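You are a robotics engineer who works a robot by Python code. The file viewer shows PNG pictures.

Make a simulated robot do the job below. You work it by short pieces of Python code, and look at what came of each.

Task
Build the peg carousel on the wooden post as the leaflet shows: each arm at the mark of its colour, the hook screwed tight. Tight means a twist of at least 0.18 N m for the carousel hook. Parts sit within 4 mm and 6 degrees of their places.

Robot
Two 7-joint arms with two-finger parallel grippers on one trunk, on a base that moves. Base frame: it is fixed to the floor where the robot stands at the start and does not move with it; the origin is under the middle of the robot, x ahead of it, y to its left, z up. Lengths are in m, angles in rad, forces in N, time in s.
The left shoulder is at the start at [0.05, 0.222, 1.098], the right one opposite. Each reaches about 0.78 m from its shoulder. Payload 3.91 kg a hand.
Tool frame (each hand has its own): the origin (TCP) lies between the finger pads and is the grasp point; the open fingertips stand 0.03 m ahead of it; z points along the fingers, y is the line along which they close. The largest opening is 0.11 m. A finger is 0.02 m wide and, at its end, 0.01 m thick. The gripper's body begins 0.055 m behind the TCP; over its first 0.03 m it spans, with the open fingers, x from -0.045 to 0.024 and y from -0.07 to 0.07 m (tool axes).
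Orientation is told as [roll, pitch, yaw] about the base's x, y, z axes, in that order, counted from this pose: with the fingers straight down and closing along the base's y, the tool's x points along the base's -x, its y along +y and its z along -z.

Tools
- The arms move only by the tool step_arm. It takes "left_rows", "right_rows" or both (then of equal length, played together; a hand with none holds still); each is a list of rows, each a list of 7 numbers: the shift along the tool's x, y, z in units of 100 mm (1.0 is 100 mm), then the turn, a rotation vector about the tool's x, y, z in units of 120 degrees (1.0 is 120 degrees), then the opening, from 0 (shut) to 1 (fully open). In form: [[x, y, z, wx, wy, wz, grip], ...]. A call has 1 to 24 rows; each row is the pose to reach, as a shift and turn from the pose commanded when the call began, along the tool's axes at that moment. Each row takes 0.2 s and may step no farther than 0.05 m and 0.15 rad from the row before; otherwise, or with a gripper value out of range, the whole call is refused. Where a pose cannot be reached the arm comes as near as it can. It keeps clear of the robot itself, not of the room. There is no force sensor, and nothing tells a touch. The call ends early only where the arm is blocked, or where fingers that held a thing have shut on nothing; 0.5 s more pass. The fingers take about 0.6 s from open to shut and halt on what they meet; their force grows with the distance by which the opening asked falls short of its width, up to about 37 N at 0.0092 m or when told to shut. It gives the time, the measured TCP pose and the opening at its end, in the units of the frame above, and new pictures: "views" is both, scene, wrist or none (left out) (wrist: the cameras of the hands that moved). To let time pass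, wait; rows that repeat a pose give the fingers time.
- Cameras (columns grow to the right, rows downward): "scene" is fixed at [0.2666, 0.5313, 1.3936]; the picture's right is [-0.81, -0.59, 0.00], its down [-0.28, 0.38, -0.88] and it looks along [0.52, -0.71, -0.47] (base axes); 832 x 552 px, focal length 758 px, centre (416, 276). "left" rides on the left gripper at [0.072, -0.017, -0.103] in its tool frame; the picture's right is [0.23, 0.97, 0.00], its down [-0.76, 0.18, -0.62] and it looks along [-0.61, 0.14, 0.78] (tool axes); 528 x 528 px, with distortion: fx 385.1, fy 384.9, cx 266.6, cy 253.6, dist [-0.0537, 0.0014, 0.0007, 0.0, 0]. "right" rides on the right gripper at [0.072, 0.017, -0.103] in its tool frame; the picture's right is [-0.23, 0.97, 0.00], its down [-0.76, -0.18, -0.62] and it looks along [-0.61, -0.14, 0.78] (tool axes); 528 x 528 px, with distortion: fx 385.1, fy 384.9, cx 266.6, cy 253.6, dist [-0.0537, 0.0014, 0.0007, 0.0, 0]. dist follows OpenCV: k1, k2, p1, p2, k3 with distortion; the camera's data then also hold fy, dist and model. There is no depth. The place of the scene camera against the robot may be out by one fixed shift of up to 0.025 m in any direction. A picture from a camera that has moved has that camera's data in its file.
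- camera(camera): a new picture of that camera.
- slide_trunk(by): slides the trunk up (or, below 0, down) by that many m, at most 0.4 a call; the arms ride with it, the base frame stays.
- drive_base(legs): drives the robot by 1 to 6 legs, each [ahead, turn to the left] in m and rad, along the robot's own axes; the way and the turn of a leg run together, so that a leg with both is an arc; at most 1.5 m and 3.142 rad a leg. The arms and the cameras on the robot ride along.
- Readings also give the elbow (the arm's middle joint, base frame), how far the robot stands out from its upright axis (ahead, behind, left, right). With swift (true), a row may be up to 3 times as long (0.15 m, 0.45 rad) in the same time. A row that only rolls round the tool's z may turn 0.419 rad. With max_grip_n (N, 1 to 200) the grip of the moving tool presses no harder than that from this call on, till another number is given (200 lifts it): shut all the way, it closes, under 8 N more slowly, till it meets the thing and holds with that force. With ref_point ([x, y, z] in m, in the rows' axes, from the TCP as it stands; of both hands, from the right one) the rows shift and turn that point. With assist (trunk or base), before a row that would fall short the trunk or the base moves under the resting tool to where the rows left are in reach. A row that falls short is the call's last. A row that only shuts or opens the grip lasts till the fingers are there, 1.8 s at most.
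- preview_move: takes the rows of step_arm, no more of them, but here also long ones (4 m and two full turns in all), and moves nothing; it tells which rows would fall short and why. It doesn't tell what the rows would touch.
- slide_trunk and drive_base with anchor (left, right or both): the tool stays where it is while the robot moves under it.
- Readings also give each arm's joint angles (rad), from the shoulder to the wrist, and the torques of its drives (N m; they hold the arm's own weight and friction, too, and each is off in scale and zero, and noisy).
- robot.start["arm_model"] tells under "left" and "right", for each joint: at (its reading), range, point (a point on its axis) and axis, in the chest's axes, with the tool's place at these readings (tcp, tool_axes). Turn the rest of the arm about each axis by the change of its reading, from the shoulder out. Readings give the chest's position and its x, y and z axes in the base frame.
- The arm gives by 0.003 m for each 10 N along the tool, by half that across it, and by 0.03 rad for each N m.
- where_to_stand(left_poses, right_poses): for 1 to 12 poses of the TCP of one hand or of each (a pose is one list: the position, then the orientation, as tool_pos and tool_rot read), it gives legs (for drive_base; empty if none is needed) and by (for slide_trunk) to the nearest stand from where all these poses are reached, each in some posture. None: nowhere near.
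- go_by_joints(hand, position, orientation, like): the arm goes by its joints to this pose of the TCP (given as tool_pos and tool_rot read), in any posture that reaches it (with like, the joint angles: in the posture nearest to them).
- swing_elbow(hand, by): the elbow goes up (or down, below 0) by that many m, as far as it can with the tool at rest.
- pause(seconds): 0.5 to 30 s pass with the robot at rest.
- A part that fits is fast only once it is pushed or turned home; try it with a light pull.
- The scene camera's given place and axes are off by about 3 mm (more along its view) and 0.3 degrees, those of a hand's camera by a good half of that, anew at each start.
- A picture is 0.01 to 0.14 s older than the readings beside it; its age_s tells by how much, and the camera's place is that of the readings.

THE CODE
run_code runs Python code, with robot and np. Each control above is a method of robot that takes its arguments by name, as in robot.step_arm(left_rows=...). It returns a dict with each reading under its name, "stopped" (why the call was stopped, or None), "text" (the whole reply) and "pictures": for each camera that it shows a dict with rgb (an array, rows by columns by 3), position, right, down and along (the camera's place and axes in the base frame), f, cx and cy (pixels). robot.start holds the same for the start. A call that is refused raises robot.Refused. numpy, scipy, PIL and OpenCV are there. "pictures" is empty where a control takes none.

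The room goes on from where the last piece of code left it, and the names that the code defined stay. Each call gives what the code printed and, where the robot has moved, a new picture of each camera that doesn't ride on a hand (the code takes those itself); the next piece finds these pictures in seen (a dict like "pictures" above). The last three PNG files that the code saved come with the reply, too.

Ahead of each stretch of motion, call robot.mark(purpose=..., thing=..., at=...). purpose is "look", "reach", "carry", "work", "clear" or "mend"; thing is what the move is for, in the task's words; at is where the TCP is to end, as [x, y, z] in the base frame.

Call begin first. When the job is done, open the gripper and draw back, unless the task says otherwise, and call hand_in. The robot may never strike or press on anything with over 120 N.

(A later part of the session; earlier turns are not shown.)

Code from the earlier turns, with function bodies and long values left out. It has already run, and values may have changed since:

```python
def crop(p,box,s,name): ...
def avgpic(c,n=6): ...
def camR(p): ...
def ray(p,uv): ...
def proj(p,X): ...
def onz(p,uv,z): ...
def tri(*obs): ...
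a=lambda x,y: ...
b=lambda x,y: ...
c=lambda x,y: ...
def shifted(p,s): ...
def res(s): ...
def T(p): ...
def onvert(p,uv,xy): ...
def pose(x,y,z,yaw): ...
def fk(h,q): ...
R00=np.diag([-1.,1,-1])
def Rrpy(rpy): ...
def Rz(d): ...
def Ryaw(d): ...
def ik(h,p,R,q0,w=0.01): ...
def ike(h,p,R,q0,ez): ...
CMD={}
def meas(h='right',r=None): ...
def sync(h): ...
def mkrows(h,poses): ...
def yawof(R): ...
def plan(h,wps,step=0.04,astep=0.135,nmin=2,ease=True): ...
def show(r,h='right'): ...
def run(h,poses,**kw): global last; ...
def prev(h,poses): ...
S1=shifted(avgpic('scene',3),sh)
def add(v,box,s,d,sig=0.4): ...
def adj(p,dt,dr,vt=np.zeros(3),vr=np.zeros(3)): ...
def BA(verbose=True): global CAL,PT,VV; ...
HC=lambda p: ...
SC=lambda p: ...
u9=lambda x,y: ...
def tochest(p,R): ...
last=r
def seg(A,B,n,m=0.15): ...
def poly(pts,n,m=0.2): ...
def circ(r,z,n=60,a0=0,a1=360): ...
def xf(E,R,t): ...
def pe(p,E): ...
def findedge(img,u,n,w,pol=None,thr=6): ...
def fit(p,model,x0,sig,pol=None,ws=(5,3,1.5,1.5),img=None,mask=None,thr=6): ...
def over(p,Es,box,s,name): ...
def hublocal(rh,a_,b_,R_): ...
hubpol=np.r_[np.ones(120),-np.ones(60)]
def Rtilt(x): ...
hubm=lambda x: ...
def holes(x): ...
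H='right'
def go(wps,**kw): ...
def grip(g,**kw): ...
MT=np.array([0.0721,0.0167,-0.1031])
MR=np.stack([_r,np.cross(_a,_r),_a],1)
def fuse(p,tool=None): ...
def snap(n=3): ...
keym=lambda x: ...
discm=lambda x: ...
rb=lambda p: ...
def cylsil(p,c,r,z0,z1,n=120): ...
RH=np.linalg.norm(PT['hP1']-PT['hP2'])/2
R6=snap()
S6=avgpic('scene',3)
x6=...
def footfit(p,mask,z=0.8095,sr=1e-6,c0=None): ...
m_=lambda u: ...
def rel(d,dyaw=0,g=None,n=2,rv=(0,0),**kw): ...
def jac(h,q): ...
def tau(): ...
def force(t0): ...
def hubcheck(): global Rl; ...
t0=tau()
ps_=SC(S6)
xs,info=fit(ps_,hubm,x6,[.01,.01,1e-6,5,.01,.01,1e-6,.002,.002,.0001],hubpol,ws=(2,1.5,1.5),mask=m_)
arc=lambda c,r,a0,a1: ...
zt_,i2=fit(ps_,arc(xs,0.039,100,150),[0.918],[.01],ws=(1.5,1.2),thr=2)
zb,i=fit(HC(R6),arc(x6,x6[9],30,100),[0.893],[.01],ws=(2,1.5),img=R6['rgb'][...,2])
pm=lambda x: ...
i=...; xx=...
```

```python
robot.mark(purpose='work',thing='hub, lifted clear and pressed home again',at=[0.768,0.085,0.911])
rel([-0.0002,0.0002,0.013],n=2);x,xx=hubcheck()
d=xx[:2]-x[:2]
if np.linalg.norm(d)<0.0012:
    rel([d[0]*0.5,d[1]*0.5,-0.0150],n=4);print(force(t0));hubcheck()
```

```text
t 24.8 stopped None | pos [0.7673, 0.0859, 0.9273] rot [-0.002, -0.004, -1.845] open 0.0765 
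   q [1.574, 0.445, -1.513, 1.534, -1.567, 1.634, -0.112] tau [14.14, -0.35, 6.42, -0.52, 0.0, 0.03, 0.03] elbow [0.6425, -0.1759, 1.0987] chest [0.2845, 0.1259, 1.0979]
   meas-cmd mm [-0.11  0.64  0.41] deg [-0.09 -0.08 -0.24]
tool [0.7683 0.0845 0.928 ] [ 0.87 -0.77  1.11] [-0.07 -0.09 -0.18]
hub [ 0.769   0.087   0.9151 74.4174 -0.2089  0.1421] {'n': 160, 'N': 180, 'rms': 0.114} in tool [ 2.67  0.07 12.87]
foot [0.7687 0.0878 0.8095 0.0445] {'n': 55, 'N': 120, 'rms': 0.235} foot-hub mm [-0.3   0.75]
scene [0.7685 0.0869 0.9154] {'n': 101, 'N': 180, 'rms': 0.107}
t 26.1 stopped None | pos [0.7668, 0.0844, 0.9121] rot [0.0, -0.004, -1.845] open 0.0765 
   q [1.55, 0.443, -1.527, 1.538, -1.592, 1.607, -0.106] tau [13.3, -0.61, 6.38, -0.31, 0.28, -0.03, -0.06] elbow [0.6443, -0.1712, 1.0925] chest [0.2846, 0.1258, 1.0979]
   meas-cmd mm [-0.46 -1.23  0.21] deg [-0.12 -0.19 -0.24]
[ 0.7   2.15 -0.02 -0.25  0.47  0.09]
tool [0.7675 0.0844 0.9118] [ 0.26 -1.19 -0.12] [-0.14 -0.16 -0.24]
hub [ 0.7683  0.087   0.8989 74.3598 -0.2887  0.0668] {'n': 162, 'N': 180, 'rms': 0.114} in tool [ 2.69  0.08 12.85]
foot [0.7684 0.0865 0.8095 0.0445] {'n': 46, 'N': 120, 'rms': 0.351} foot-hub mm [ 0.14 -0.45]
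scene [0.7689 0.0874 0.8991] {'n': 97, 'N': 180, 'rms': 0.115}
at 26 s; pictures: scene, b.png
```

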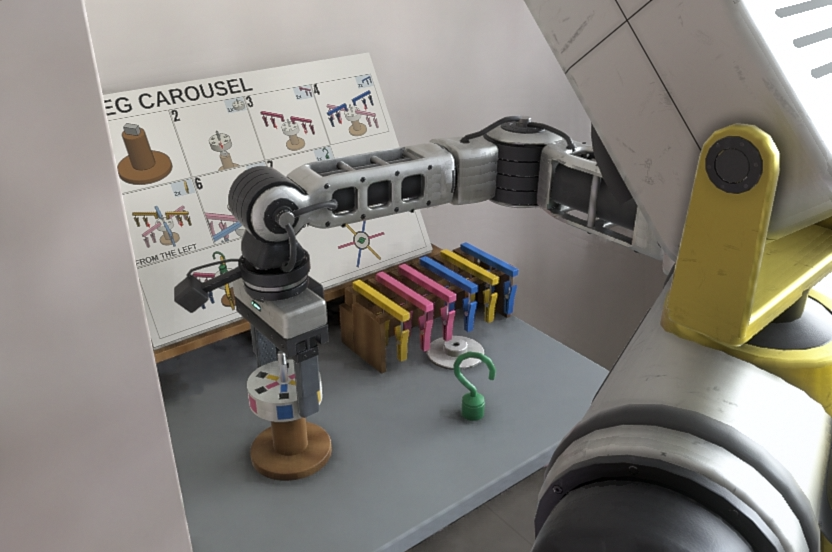

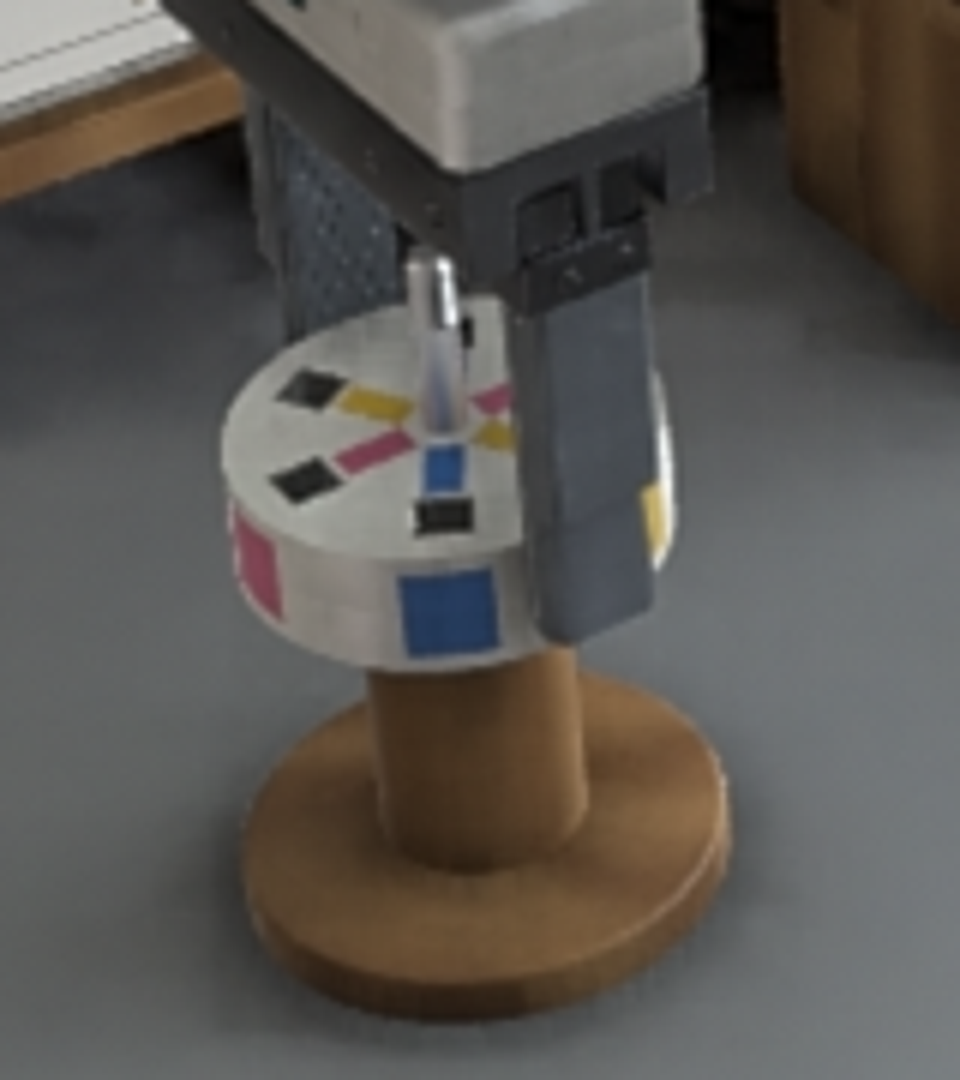

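```python
p0,Rc=CMD[H]
run(H,[(p0+[0.0001,-0.0003,-0.005],Rc,0),(p0+[0.0001,-0.0003,-0.009],Rc,0)]);print(force(t0))
robot.mark(purpose='clear',thing='hub',at=[0.768,0.085,0.96])
run(H,[(p0+[0.0001,-0.0003,-0.002],Rc,0),(p0+[0.0001,-0.0003,-0.002],Rc,0.85)])
x,xx=hubcheck();R7=Rl;HUB=x.copy()
S=VV['S']
lc=tri((S,(432,249)),(VV['R2'],(155,238.3)));print('leaflet corner',lc,T(lc[0]))
o,d=ray(S,(369,52));ty=np.array([-np.sin(np.radians(-15.8)),np.cos(np.radians(-15.8)),0]);X=o+d*((lc[0]-o)@ty)/(d@ty);print('top',X,T(X))
c7=lambda x,y:(x/7,y/7);b6=lambda x,y:(85+x/6,65+y/6)
for n,u1,u2,u3 in [('crossbar corner',(1120,692),(1427,645),(272,497)),('side wall back top',(1000,1080),(1348,930),(125,402)),('block front',(922,1103),(1302,985),(138,338))]:
    X,e=tri((VV['R1'],c7(*u1)),(VV['R2'],b6(*u2)),(S,a(*u3)));print(n,X,T(X),e)
for k in range(5): print(k,PT[f'a{k}i'],PT[f'a{k}o'],T(PT[f'a{k}i']),np.degrees(np.arctan2(*(PT[f'a{k}o']-PT[f'a{k}i'])[1::-1])))
crop(S1,(335,270,425,380),13,'a.png')
```

```text
t 26.7 stopped None | pos [0.7673, 0.0849, 0.9112] rot [-0.003, 0.0, -1.843] open 0.0765 
   q [1.545, 0.442, -1.527, 1.531, -1.593, 1.602, -0.113] tau [7.02, -1.18, 2.27, -0.9, -0.42, -1.12, -0.03] elbow [0.6422, -0.1717, 1.0919] chest [0.2826, 0.1249, 1.0976]
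   meas-cmd mm [-0.06 -0.43  8.31] deg [ 0.15 -0.08 -0.13]
[  4.72   5.72 -16.93  -0.17   0.2    0.07]
t 27.4 stopped None | pos [0.7679, 0.0872, 0.9099] rot [-0.002, 0.001, -1.842] open 0.094 
   q [1.543, 0.445, -1.529, 1.538, -1.595, 1.6, -0.11] tau [13.55, -0.26, 6.22, -0.25, -0.11, 0.01, 0.03] elbow [0.6405, -0.1768, 1.0909] chest [0.2843, 0.1253, 1.0982]
   meas-cmd mm [0.54 1.87 0.01] deg [ 0.19 -0.15 -0.07]
tool [0.7677 0.0853 0.9101] [0.35 0.01 0.22] [ 0.17 -0.08 -0.13]
hub [ 0.7684  0.0875  0.8995 74.4561  0.0716  0.1152] {'n': 164, 'N': 180, 'rms': 0.12} in tool [ 2.28  0.1  10.64]
foot [0.7684 0.0872 0.8095 0.0445] {'n': 46, 'N': 120, 'rms': 0.41} foot-hub mm [-0.04 -0.36]
scene [0.7689 0.0874 0.8981] {'n': 99, 'N': 180, 'rms': 0.095}
leaflet corner (array([ 0.837 , -0.2865,  0.8871]), [0.0008, 0.0008]) [ 0.8827 -0.0601  0.8871]
top [ 0.9807 -0.3272  1.1477] [ 1.032  -0.0622  1.1477]
crossbar corner [ 0.7812 -0.0913  0.8814] [0.7782 0.114  0.8814] [0.0009, 0.0006, 0.0004]
side wall back top [ 0.8403 -0.1084  0.8782] [0.8397 0.1128 0.8782] [0.0005, 0.0005, 0.0001]
block front [ 0.8417 -0.1171  0.8907] [0.8434 0.1048 0.8907] [0.0026, 0.002, 0.001]
0 [ 0.8569 -0.1359  0.8941] [ 0.7506 -0.1057  0.8933] [0.8629 0.0905 0.8941] 164.15979769724882
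1 [ 0.8462 -0.1721  0.8946] [ 0.7398 -0.1425  0.8936] [0.8619 0.0528 0.8946] 164.4729258626103
2 [ 0.8359 -0.2089  0.8944] [ 0.729  -0.1784  0.894 ] [0.8615 0.0145 0.8944] 164.06918521151115
3 [ 0.8254 -0.2454  0.895 ] [ 0.7181 -0.2146  0.8951] [ 0.8608 -0.0234  0.895 ] 164.0153790323298
4 [ 0.8146 -0.2823  0.8949] [ 0.7075 -0.2504  0.8953] [ 0.8599 -0.0618  0.8949] 163.41375603597214
at 27 s; pictures: scene, b.png, a.png
```

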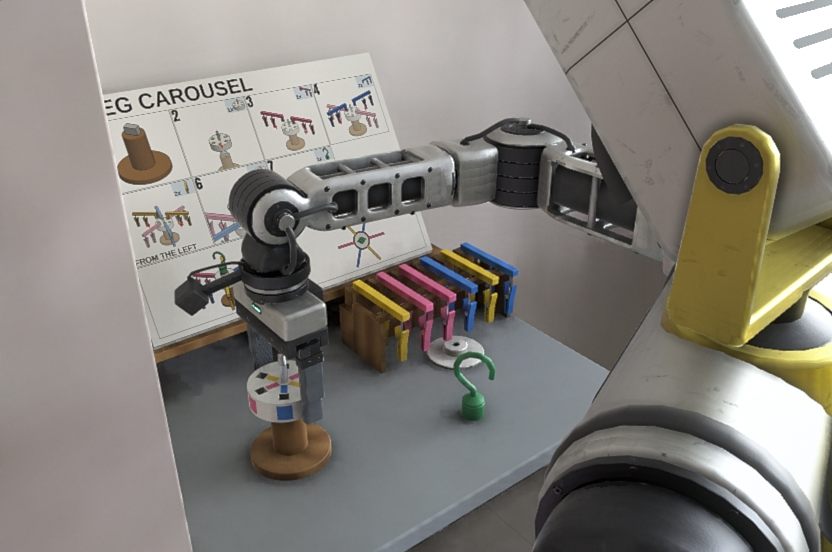

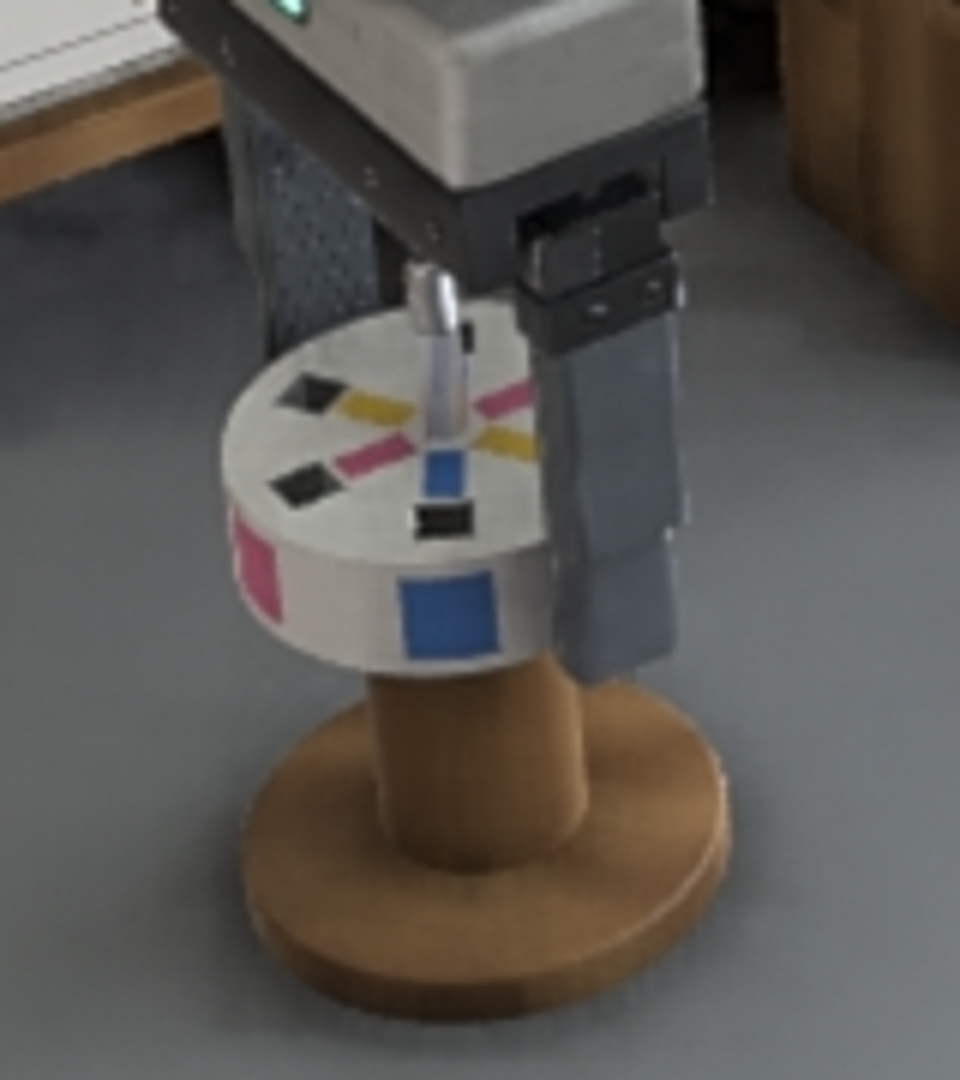

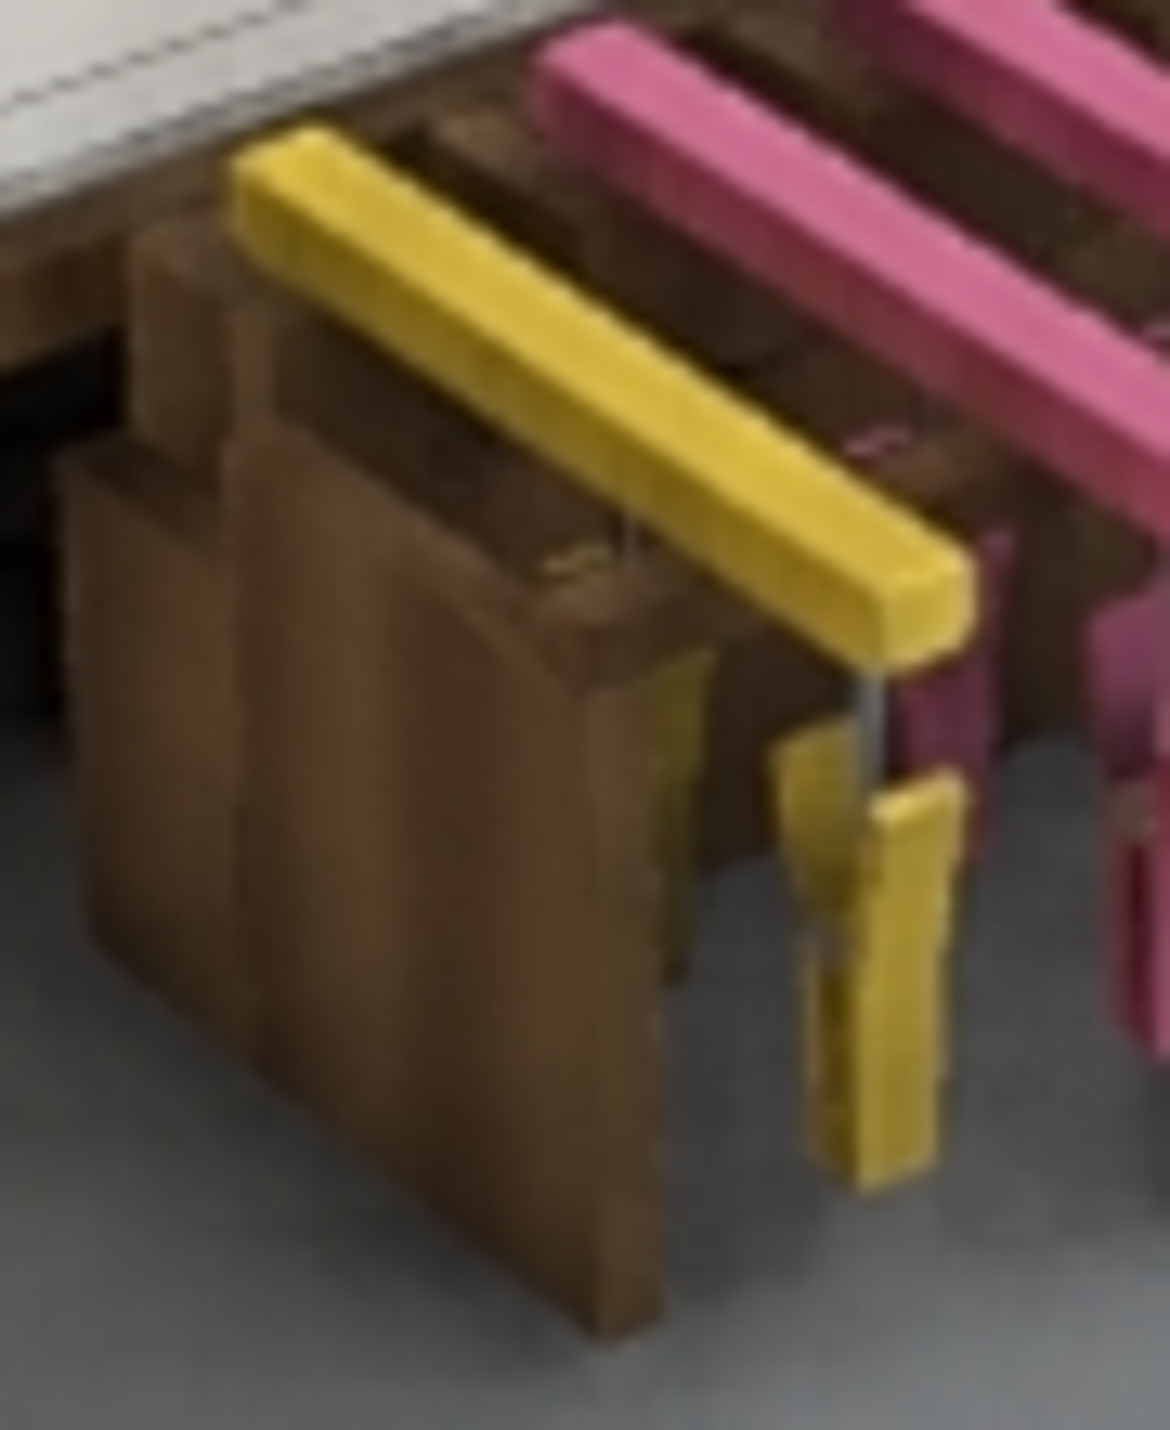

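```python
HUB[2]=0.8985
RY=164.1;ud=lambda d:np.array([np.cos(np.radians(d)),np.sin(np.radians(d)),0])
GD=0.033
AI={k:PT[f'a{k}i'].copy() for k in range(5)};AI[5]=2*AI[4]-AI[3]
def pregrasp(k): 
    g=AI[k]+GD*ud(RY);g[2]=0.945;return g
def dyaw(y,sign=0):
    d=(y-yawof(CMD[H][1])+180)%360-180
    if sign and np.sign(d)!=sign: d+=360*sign
    return d
g=pregrasp(1);p0=CMD[H][0];dy=dyaw(RY);print(g,dy)
robot.mark(purpose='reach',thing='first pink arm',at=[float(g[0]),float(g[1]),0.912])
pl=plan(H,[(np.r_[p0[:2],0.948],0,0.85),(np.r_[(p0*0.75+g*0.25)[:2],0.975],dy*0.2,0.7),(np.r_[(p0*0.12+g*0.88)[:2],0.965],dy*0.9,0.28),(g,dy,0.27)])
prev(H,pl);run(H,pl)
R8=snap();crop(R8,(0,0,528,360),2.6,'a.png')
```

```text
[ 0.8144 -0.163   0.945 ] -90.43030523016836
14 every row is in reach
t 30.8 stopped None | pos [0.815, -0.1634, 0.9472] rot [-0.008, -0.005, 2.863] open 0.0309 
   q [1.616, 0.958, -1.51, 1.438, -1.55, 1.669, 0.857] tau [12.35, -0.74, 5.97, -0.18, -0.12, 0.09, -0.01] elbow [0.5651, -0.3053, 1.1067] chest [0.2843, 0.1253, 1.0986]
   meas-cmd mm [ 0.57 -0.38  2.2 ] deg [ 0.27  0.05 -0.06]
at 31 s; pictures: scene, a.png
```

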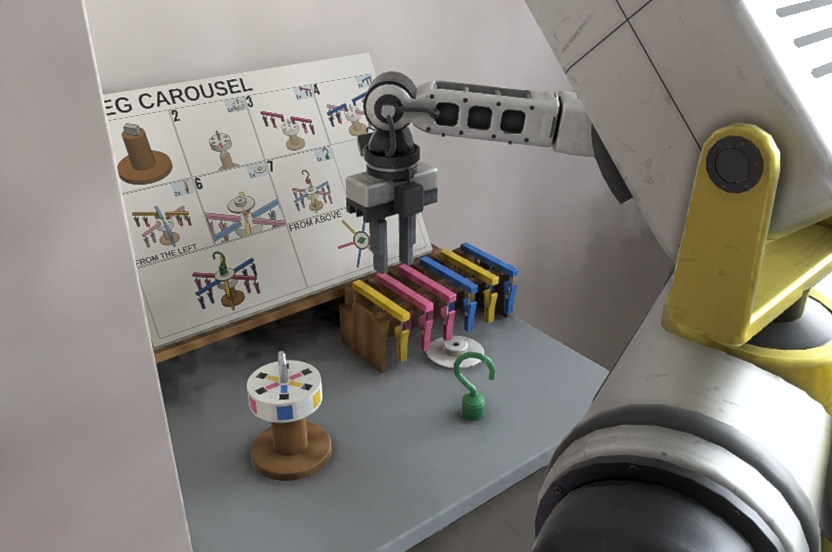

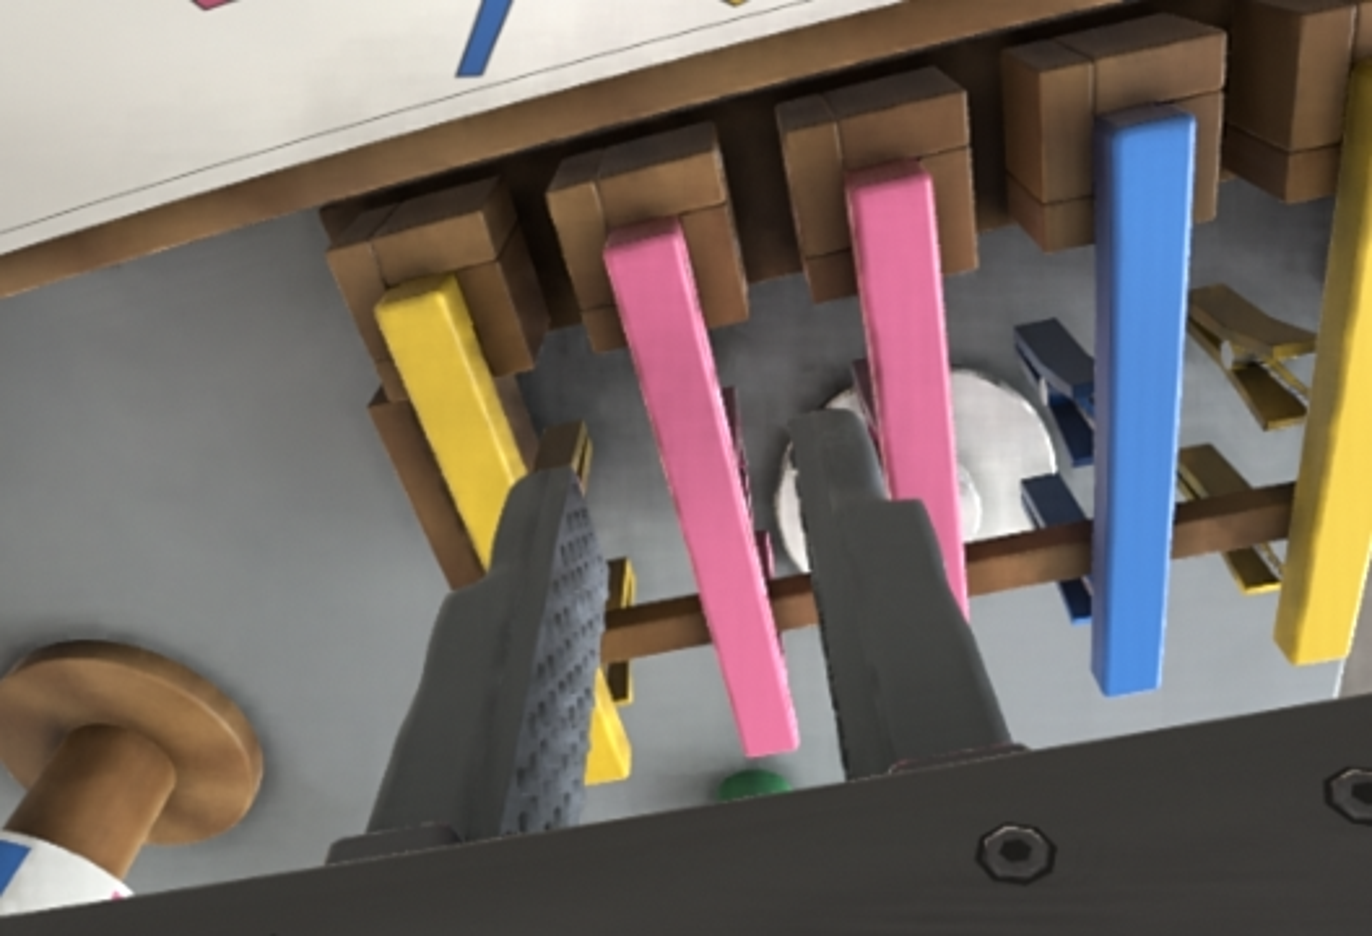

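```python
def barsil(cl,L,w,h,n=20):
    """outline of a bar (top at z=0, inner end at x=0) seen from cl (bar axes); ccw"""
    zm=-h if cl[1]<-w/2 else 0; zp=-h if cl[1]>w/2 else 0; zi=-h if cl[0]<0 else 0; zo=-h if cl[0]>L else 0
    return np.vstack([seg((0,-w/2,zm),(L,-w/2,zm),n,0.04),seg((L,-w/2,zo),(L,w/2,zo),6,0.25),seg((L,w/2,zp),(0,w/2,zp),n,0.04),seg((0,w/2,zi),(0,-w/2,zi),6,0.25)])
def colimg(p,col):
    I=p['rgb'].astype(float);r_,g_,b_=I[...,0],I[...,1],I[...,2]
    return {'pink':(r_+b_)/2-g_+0.3*(b_-g_),'blue':(b_-r_)*0.6,'yellow':(g_-b_)*0.6}[col]*2
COL=['yellow','pink','pink','blue','yellow','blue']
def barfit(p,col,x0,sig,ws=(6,3,1.5,1.5),mask=None):
    cl=Rtilt(x0[3:6]).T@(p['position']-np.array(x0[:3]))
    m=lambda x:xf(barsil(cl,*x[6:9]),Rtilt(x[3:6]),x[:3])
    x,i=fit(p,m,x0,sig,-np.ones(52),ws=ws,img=colimg(p,col),mask=mask,thr=4);return x,i,m(x)
Es=[]
for k in range(4):
    for nm,p in (('R8',HC(R8)),('R2',VV['R2']),('R1',VV['R1']),('S',VV['S'])):
        x,i,E=barfit(p,COL[k],np.r_[AI[k][:2],0.8945,RY,0,0,0.111,0.0105,0.010],[.004,.004,1e-7,3,1e-4,1e-4,.003,.002 if nm!='S' else 1e-6,1e-6 if nm!='S' else .003]);print(k,nm,x[:4],x[6:]*1000,i)
        if nm=='R8': Es.append(E)
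over(HC(R8),Es,(130,20,480,310),4,'a.png')
p=HC(R8)
for u in [(748,320),(592,350),(712,122),(547,190)]:
    X=onz(p,np.array(u)/2.6,0.8845);print(Rz(RY).T@(X-AI[1]))
```

```text
0 R8 [  0.8571  -0.1357   0.8945 163.9483] [109.8877  11.0304  10.    ] {'n': 31, 'N': 52, 'rms': 0.096}
0 R2 [  0.8568  -0.1358   0.8945 163.9208] [109.887   11.4848  10.    ] {'n': 50, 'N': 52, 'rms': 0.005}
0 R1 [  0.8564  -0.136    0.8945 163.8611] [109.7343  11.1241  10.    ] {'n': 50, 'N': 52, 'rms': 0.114}
0 S [  0.8567  -0.1362   0.8945 164.0676] [109.2253  10.5     11.0035] {'n': 52, 'N': 52, 'rms': 0.015}
1 R8 [  0.844   -0.1715   0.8945 163.9783] [107.0755  11.5832  10.    ] {'n': 51, 'N': 52, 'rms': 0.126}
1 R2 [  0.8464  -0.1724   0.8945 164.076 ] [110.1718  12.1924  10.    ] {'n': 52, 'N': 52, 'rms': 0.119}
1 R1 [  0.8456  -0.1732   0.8945 163.9615] [109.902    9.0965  10.    ] {'n': 49, 'N': 52, 'rms': 0.113}
1 S [  0.8461  -0.173    0.8945 163.9734] [120.1328  10.5      1.6503] {'n': 47, 'N': 52, 'rms': 0.096}
2 R8 [  0.8363  -0.209    0.8945 163.6596] [111.0032  11.228   10.    ] {'n': 31, 'N': 52, 'rms': 0.245}
2 R2 [  0.8359  -0.2091   0.8945 163.8995] [109.8941  12.1354  10.    ] {'n': 52, 'N': 52, 'rms': 0.092}
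2 R1 [  0.8355  -0.2087   0.8945 163.8555] [109.9037  11.276   10.    ] {'n': 50, 'N': 52, 'rms': 0.112}
2 S [  0.8355  -0.2098   0.8945 163.8637] [109.2011  10.5     11.0146] {'n': 52, 'N': 52, 'rms': 0.095}
3 R8 [  0.8255  -0.2467   0.8945 163.8586] [109.8815   7.7886  10.    ] {'n': 50, 'N': 52, 'rms': 0.145}
3 R2 [  0.8254  -0.2459   0.8945 164.183 ] [110.002   10.7829  10.    ] {'n': 52, 'N': 52, 'rms': 0.126}
3 R1 [  0.8257  -0.2441   0.8945 167.6939] [111.001   10.6499  10.    ] {'n': 13, 'N': 52, 'rms': 0.468}
3 S [  0.8251  -0.2463   0.8945 163.9644] [109.3026  10.5     10.7262] {'n': 52, 'N': 52, 'rms': 0.054}
[ 0.0189  0.0129 -0.0101]
[ 0.0179 -0.014  -0.0101]
[-0.0122  0.0138 -0.0101]
[-0.0087 -0.0133 -0.0101]
at 31 s; pictures: a.png
```

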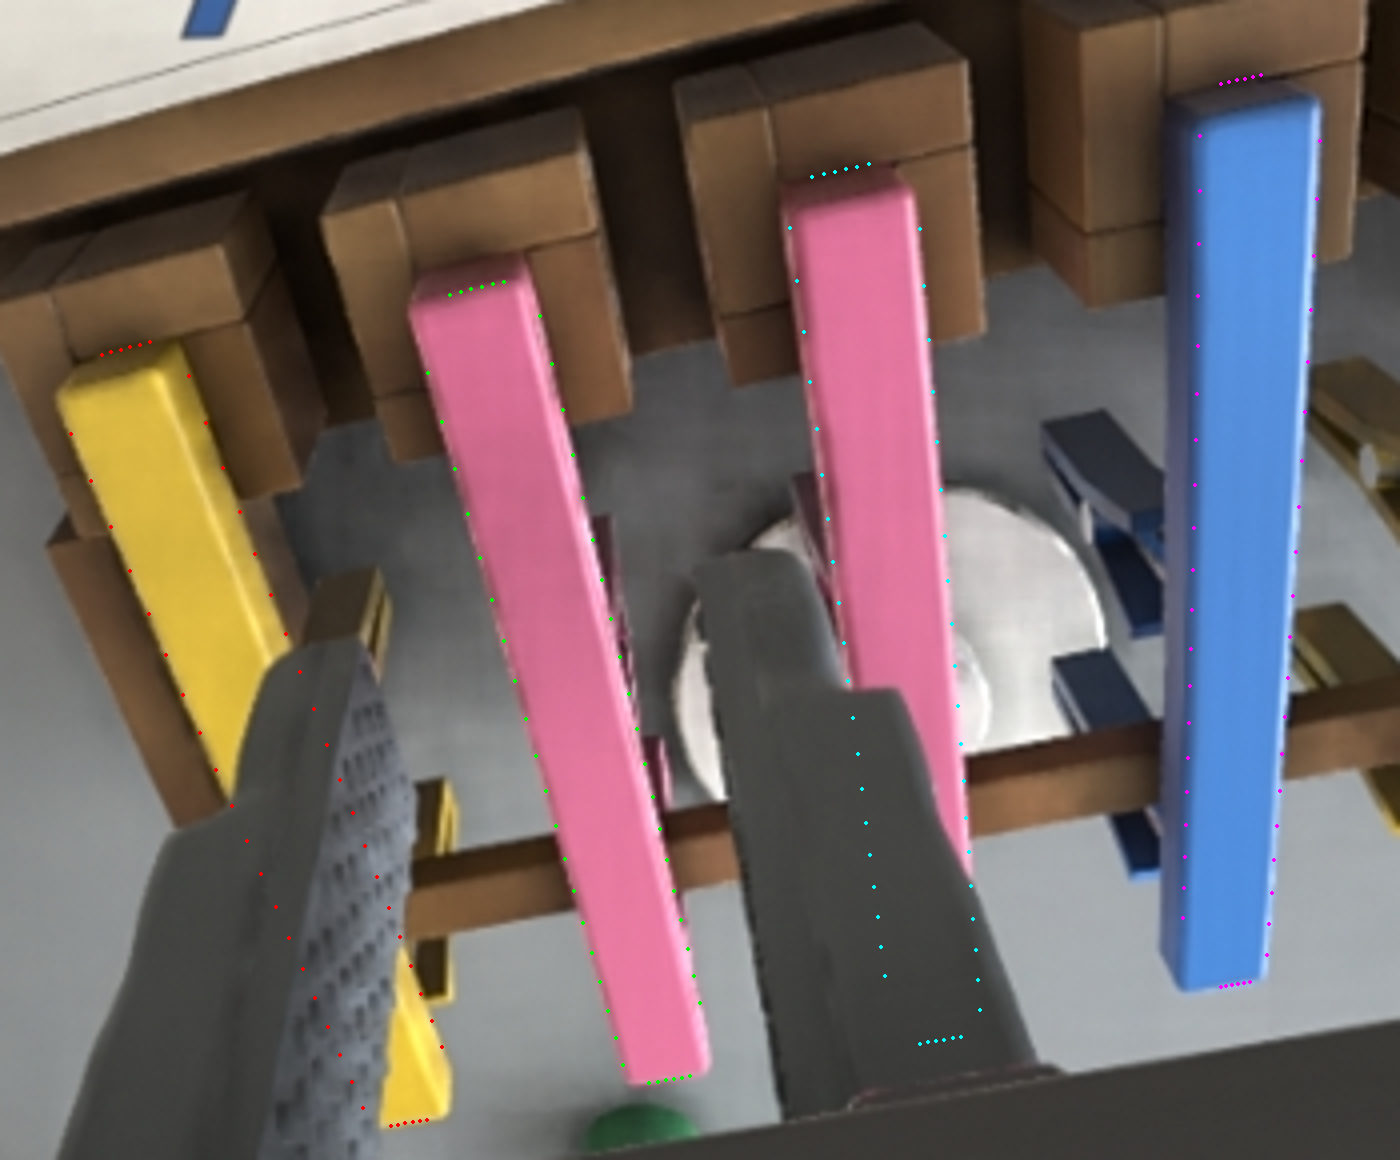

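```python
RY=163.95
AI={k:np.array([0.8569-0.0105*k,-0.1358-0.0366*k,0.8945]) for k in range(6)}
print('peg bottom',onvert(VV['S'],a(400,720),AI[0]+0.107*ud(RY)))
g=AI[1]+GD*ud(RY);g[2]=0.9125
go([(g,dyaw(RY),0.25)],step=0.02)
R9=snap();grip(0);R10=snap()
crop(R9,(150,40,400,330),3,'a.png');crop(R10,(150,40,400,330),3,'b.png')
if 0.006<last['right_opening']<0.014:
    robot.mark(purpose='carry',thing='first pink arm',at=list(map(float,np.r_[(HUB[:3]+0.055*ud(254.5))[:2],0.927])))
    t0=tau()
    run(H,[(g+[0,0,z],CMD[H][1],0) for z in (0.006,0.018,0.04,0.07,0.09)])
    R11=snap();crop(R11,(150,40,400,330),4,'c.png');S11=avgpic('scene',3);crop(S11,(340,150,470,300),8,'a.png')
```

```text
peg bottom [ 0.7559 -0.1048  0.8226]
t 31.8 stopped None | pos [0.8153, -0.1639, 0.9119] rot [-0.008, -0.005, 2.863] open 0.028 
   q [1.55, 0.963, -1.527, 1.442, -1.578, 1.595, 0.853] tau [12.36, 0.48, 6.12, -0.15, -0.03, 0.07, -0.01] elbow [0.5657, -0.3045, 1.0935] chest [0.2843, 0.1253, 1.0986]
   meas-cmd mm [ 0.61 -0.62 -0.6 ] deg [0.27 0.05 0.09]
t 32.3 stopped None | pos [0.815, -0.1647, 0.9125] rot [-0.01, -0.004, 2.864] open 0.0107 
   q [1.55, 0.965, -1.525, 1.443, -1.578, 1.593, 0.852] tau [11.62, 1.51, 5.87, -0.55, -0.21, 0.35, 0.01] elbow [0.5657, -0.3045, 1.0935] chest [0.2844, 0.1254, 1.0986]
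   meas-cmd mm [ 0.31 -1.42  0.  ] deg [ 0.36 -0.04  0.14]
t 33.8 stopped None | pos [0.815, -0.1639, 1.0026] rot [-0.008, -0.005, 2.863] open 0.0106 
   q [1.702, 0.932, -1.457, 1.391, -1.524, 1.799, 0.845] tau [12.67, -0.24, 5.95, -0.33, -0.04, 0.09, 0.05] elbow [0.5676, -0.2962, 1.1276] chest [0.2844, 0.1252, 1.0986]
   meas-cmd mm [ 0.31 -0.62  0.1 ] deg [0.27 0.05 0.09]
at 34 s; pictures: scene, b.png, c.png, a.png
```

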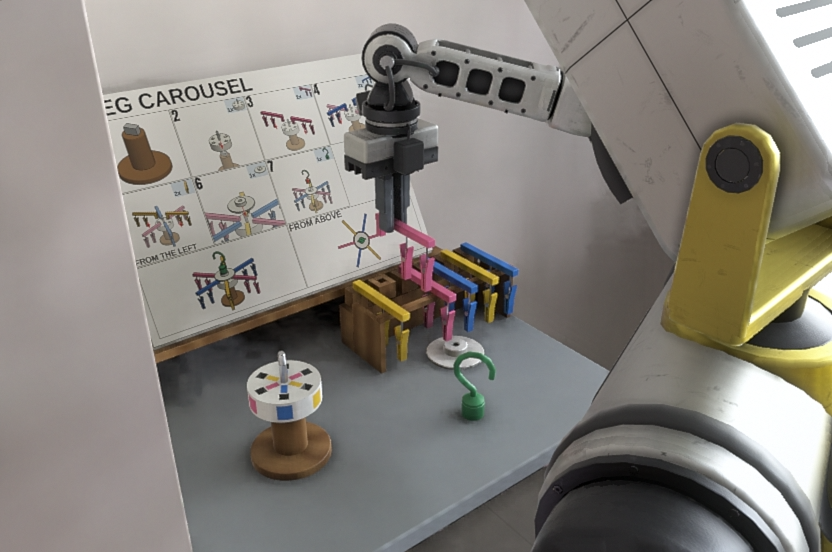

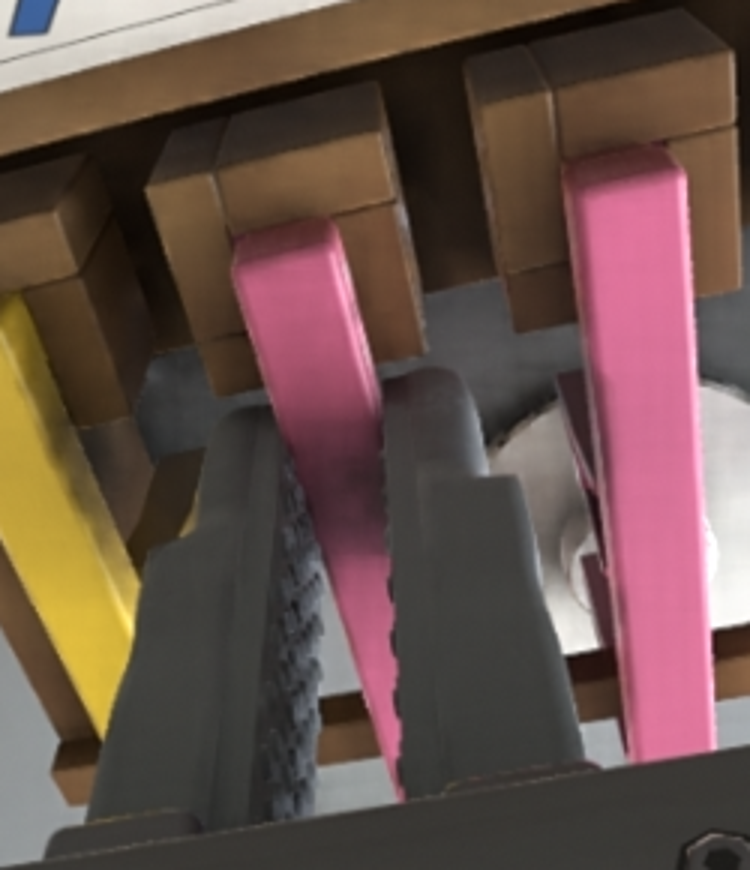

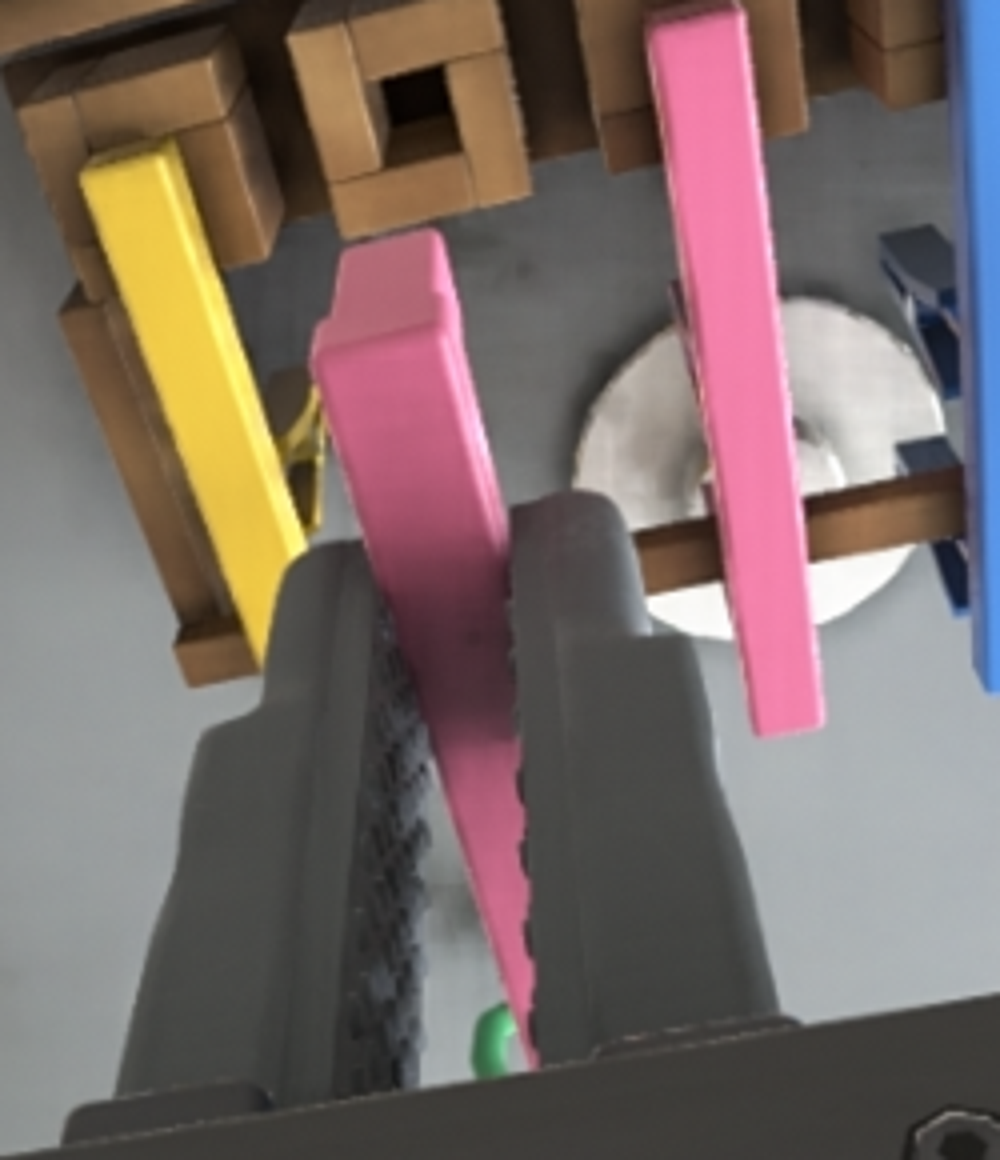

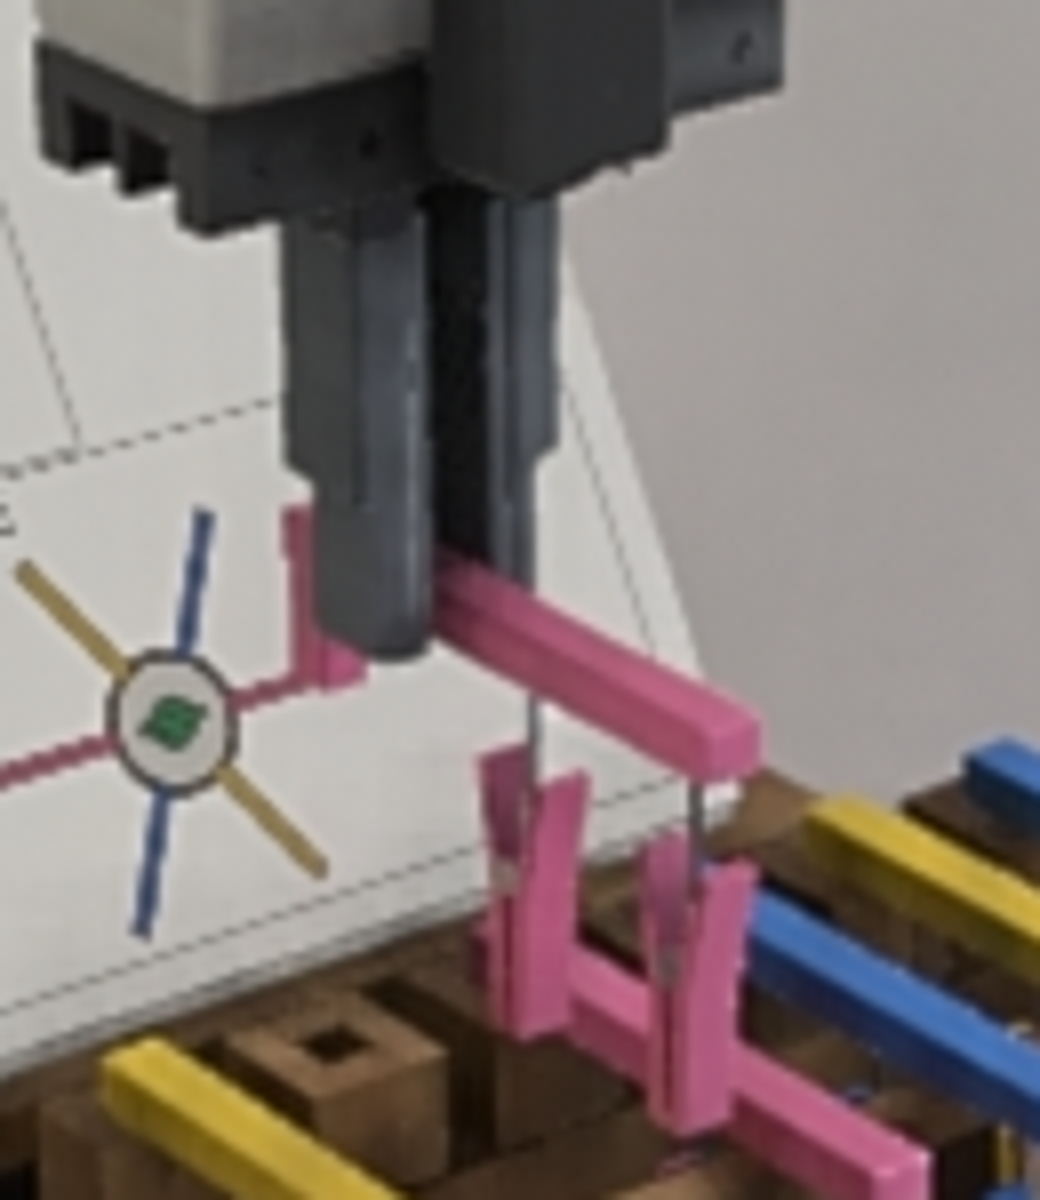

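```python
def TC(p):
    """the hand camera in tool axes turned upright (x outward along the arm, z up)"""
    q=dict(p);q['position']=R00@MT;q['right'],q['down'],q['along']=(R00@MR).T;return HC(q)
for p in (R8,R9,R10,R11): print(p['ftool'][0],p['cmd'][0])
ztop=0.8945-R10['ftool'][0][2];print(ztop)
crop(R11,(215,85,295,185),12,'a.png')
p=TC(R11);c4=lambda x,y:(150+x/4,40+y/4)
for u in [(312,355),(446,326)]: print('top',onz(p,c4(*u),ztop))
for u in [(341,250),(440,228)]:
    print('bot',onz(p,c4(*u),ztop-0.029),onz(p,c4(*u),ztop-0.031))
s=SC(S11);c8=lambda x,y:(340+x/8,150+y/8)
tp,tR=R11['ftool'];W=lambda v:tp+tR@R00@np.array(v)
print('scene: top',onvert(s,c8(283,511),W([-0.033,-0.0056,0])),'bot',onvert(s,c8(297,679),W([-0.033,-0.0048,0])),onvert(s,c8(328,692),W([-0.0235,-0.0048,0])),onvert(s,c8(366,680),W([-0.0235,0.0048,0])))
print('outer top',onvert(s,c8(707,733),W([0.077,-0.0056,0])),onvert(s,c8(707,785),W([0.077,-0.0056,0])),'tip',onvert(s,c8(428,652),W([0.01,-0.0056,0])),tp)
```

```text
[ 0.8154 -0.1642  0.9472] [ 0.8144 -0.163   0.945 ]
[ 0.8158 -0.1647  0.9128] [ 0.8147 -0.1633  0.9125]
[ 0.8152 -0.1648  0.9132] [ 0.8147 -0.1633  0.9125]
[ 0.8152 -0.1647  1.0027] [ 0.8147 -0.1633  1.0025]
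-0.01872114200464514
top [-0.0316 -0.0054 -0.0187]
top [-0.0314  0.0057 -0.0187]
bot [-0.0311 -0.005  -0.0477] [-0.0305 -0.0053 -0.0497]
bot [-0.0309  0.0047 -0.0477] [-0.0303  0.0046 -0.0497]
scene: top [ 0.8475 -0.1692  0.9823] bot [ 0.8466 -0.1705  0.9517] [ 0.8377 -0.1677  0.9529] [ 0.8362 -0.176   0.9523]
outer top [ 0.7412 -0.1392  0.9835] [ 0.7411 -0.1392  0.9747] tip [ 0.8076 -0.1562  0.9726] [ 0.8152 -0.1647  1.0027]
at 34 s; pictures: a.png
```

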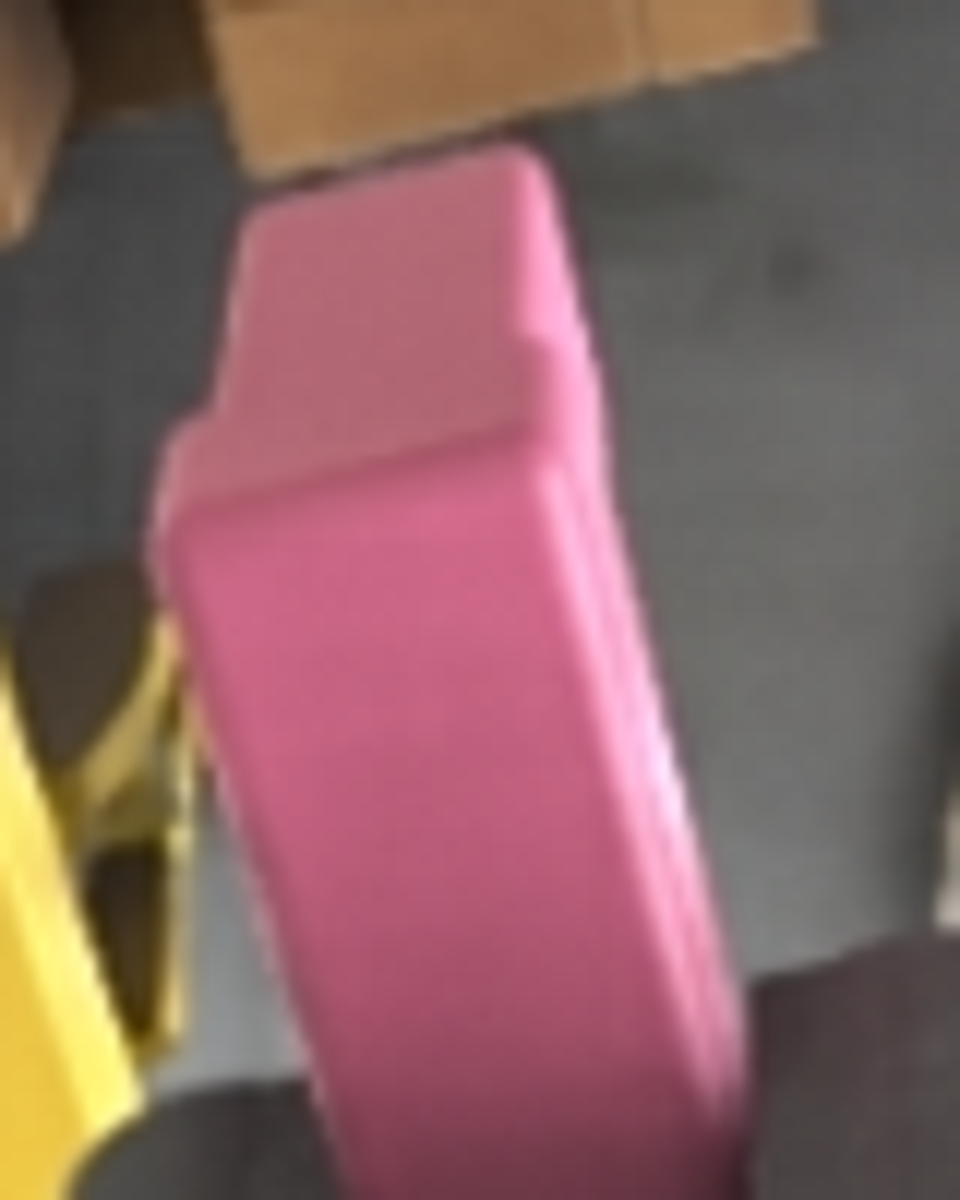

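```python
TW=0.0049
def tenonfit(pic,col,x0,zb,ws=(3,2,1.5),draw=None):
    """inner bottom edge and both flanks of the foot, in upright tool axes"""
    p=TC(pic)
    def m(x):
        xi,y,w=x
        return np.vstack([seg((xi,y+w,zb),(xi,y-w,zb),10,0.2),seg((xi,y-w,zb),(xi,y-w,zb+0.017),8,0.15),seg((xi+0.004,y+w,zb),(xi+0.0008,y+w,zb),6,0.1)])
    x,i=fit(p,m,[x0[0],x0[1],TW],[.003,.003,.0003],-np.ones(24),ws=ws,img=colimg(p,col),thr=3)
    if draw: over(p,[m(x)],(205,70,305,170),10,draw)
    return x,i
ZB=-0.049
tn,i=tenonfit(R11,'pink',(-0.0307,-0.0002),ZB,draw='b.png');print(tn*1000,i)
def target(k,tn,zb,gap):
    y=HUB[3]+60*k;hole=HUB[:3]+RH*ud(y)
    return hole-Rz(y)@np.array([tn[0]+TW,tn[1],zb])+[0,0,gap],y
tg,y=target(3,tn,ZB,0.004);tg-=[0.0005,-0.0005,0];p0=CMD[H][0];dy=dyaw(y);print(tg,y,dy)
pl=plan(H,[(np.r_[(p0*0.45+tg*0.55)[:2],1.008],dy*0.6,0),(np.r_[(p0*0.05+tg*0.95)[:2],0.985],dy*0.97,0),(tg,dy,0)],step=0.035,astep=0.125)
prev(H,pl);run(H,pl)
R12=snap();crop(R12,(0,0,528,360),2.6,'a.png')
```

```text
[-30.8545  -0.1023   4.814 ] {'n': 24, 'N': 24, 'rms': 0.062}
[0.7537 0.0366 0.9515] 254.45607380753273 90.50607380753274
15 every row is in reach
t 37.3 stopped None | pos [0.7555, 0.0368, 0.951] rot [-0.006, -0.001, -1.846] open 0.0106 
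   q [1.599, 0.602, -1.466, 1.67, -1.531, 1.689, -0.129] tau [13.27, -0.2, 6.13, -0.67, -0.02, 0.09, 0.06] elbow [0.6249, -0.2172, 1.1086] chest [0.2843, 0.1253, 1.098]
   meas-cmd mm [ 1.8   0.18 -0.5 ] deg [ 0.14  0.1  -0.22]
at 37 s; pictures: scene, b.png, a.png
```

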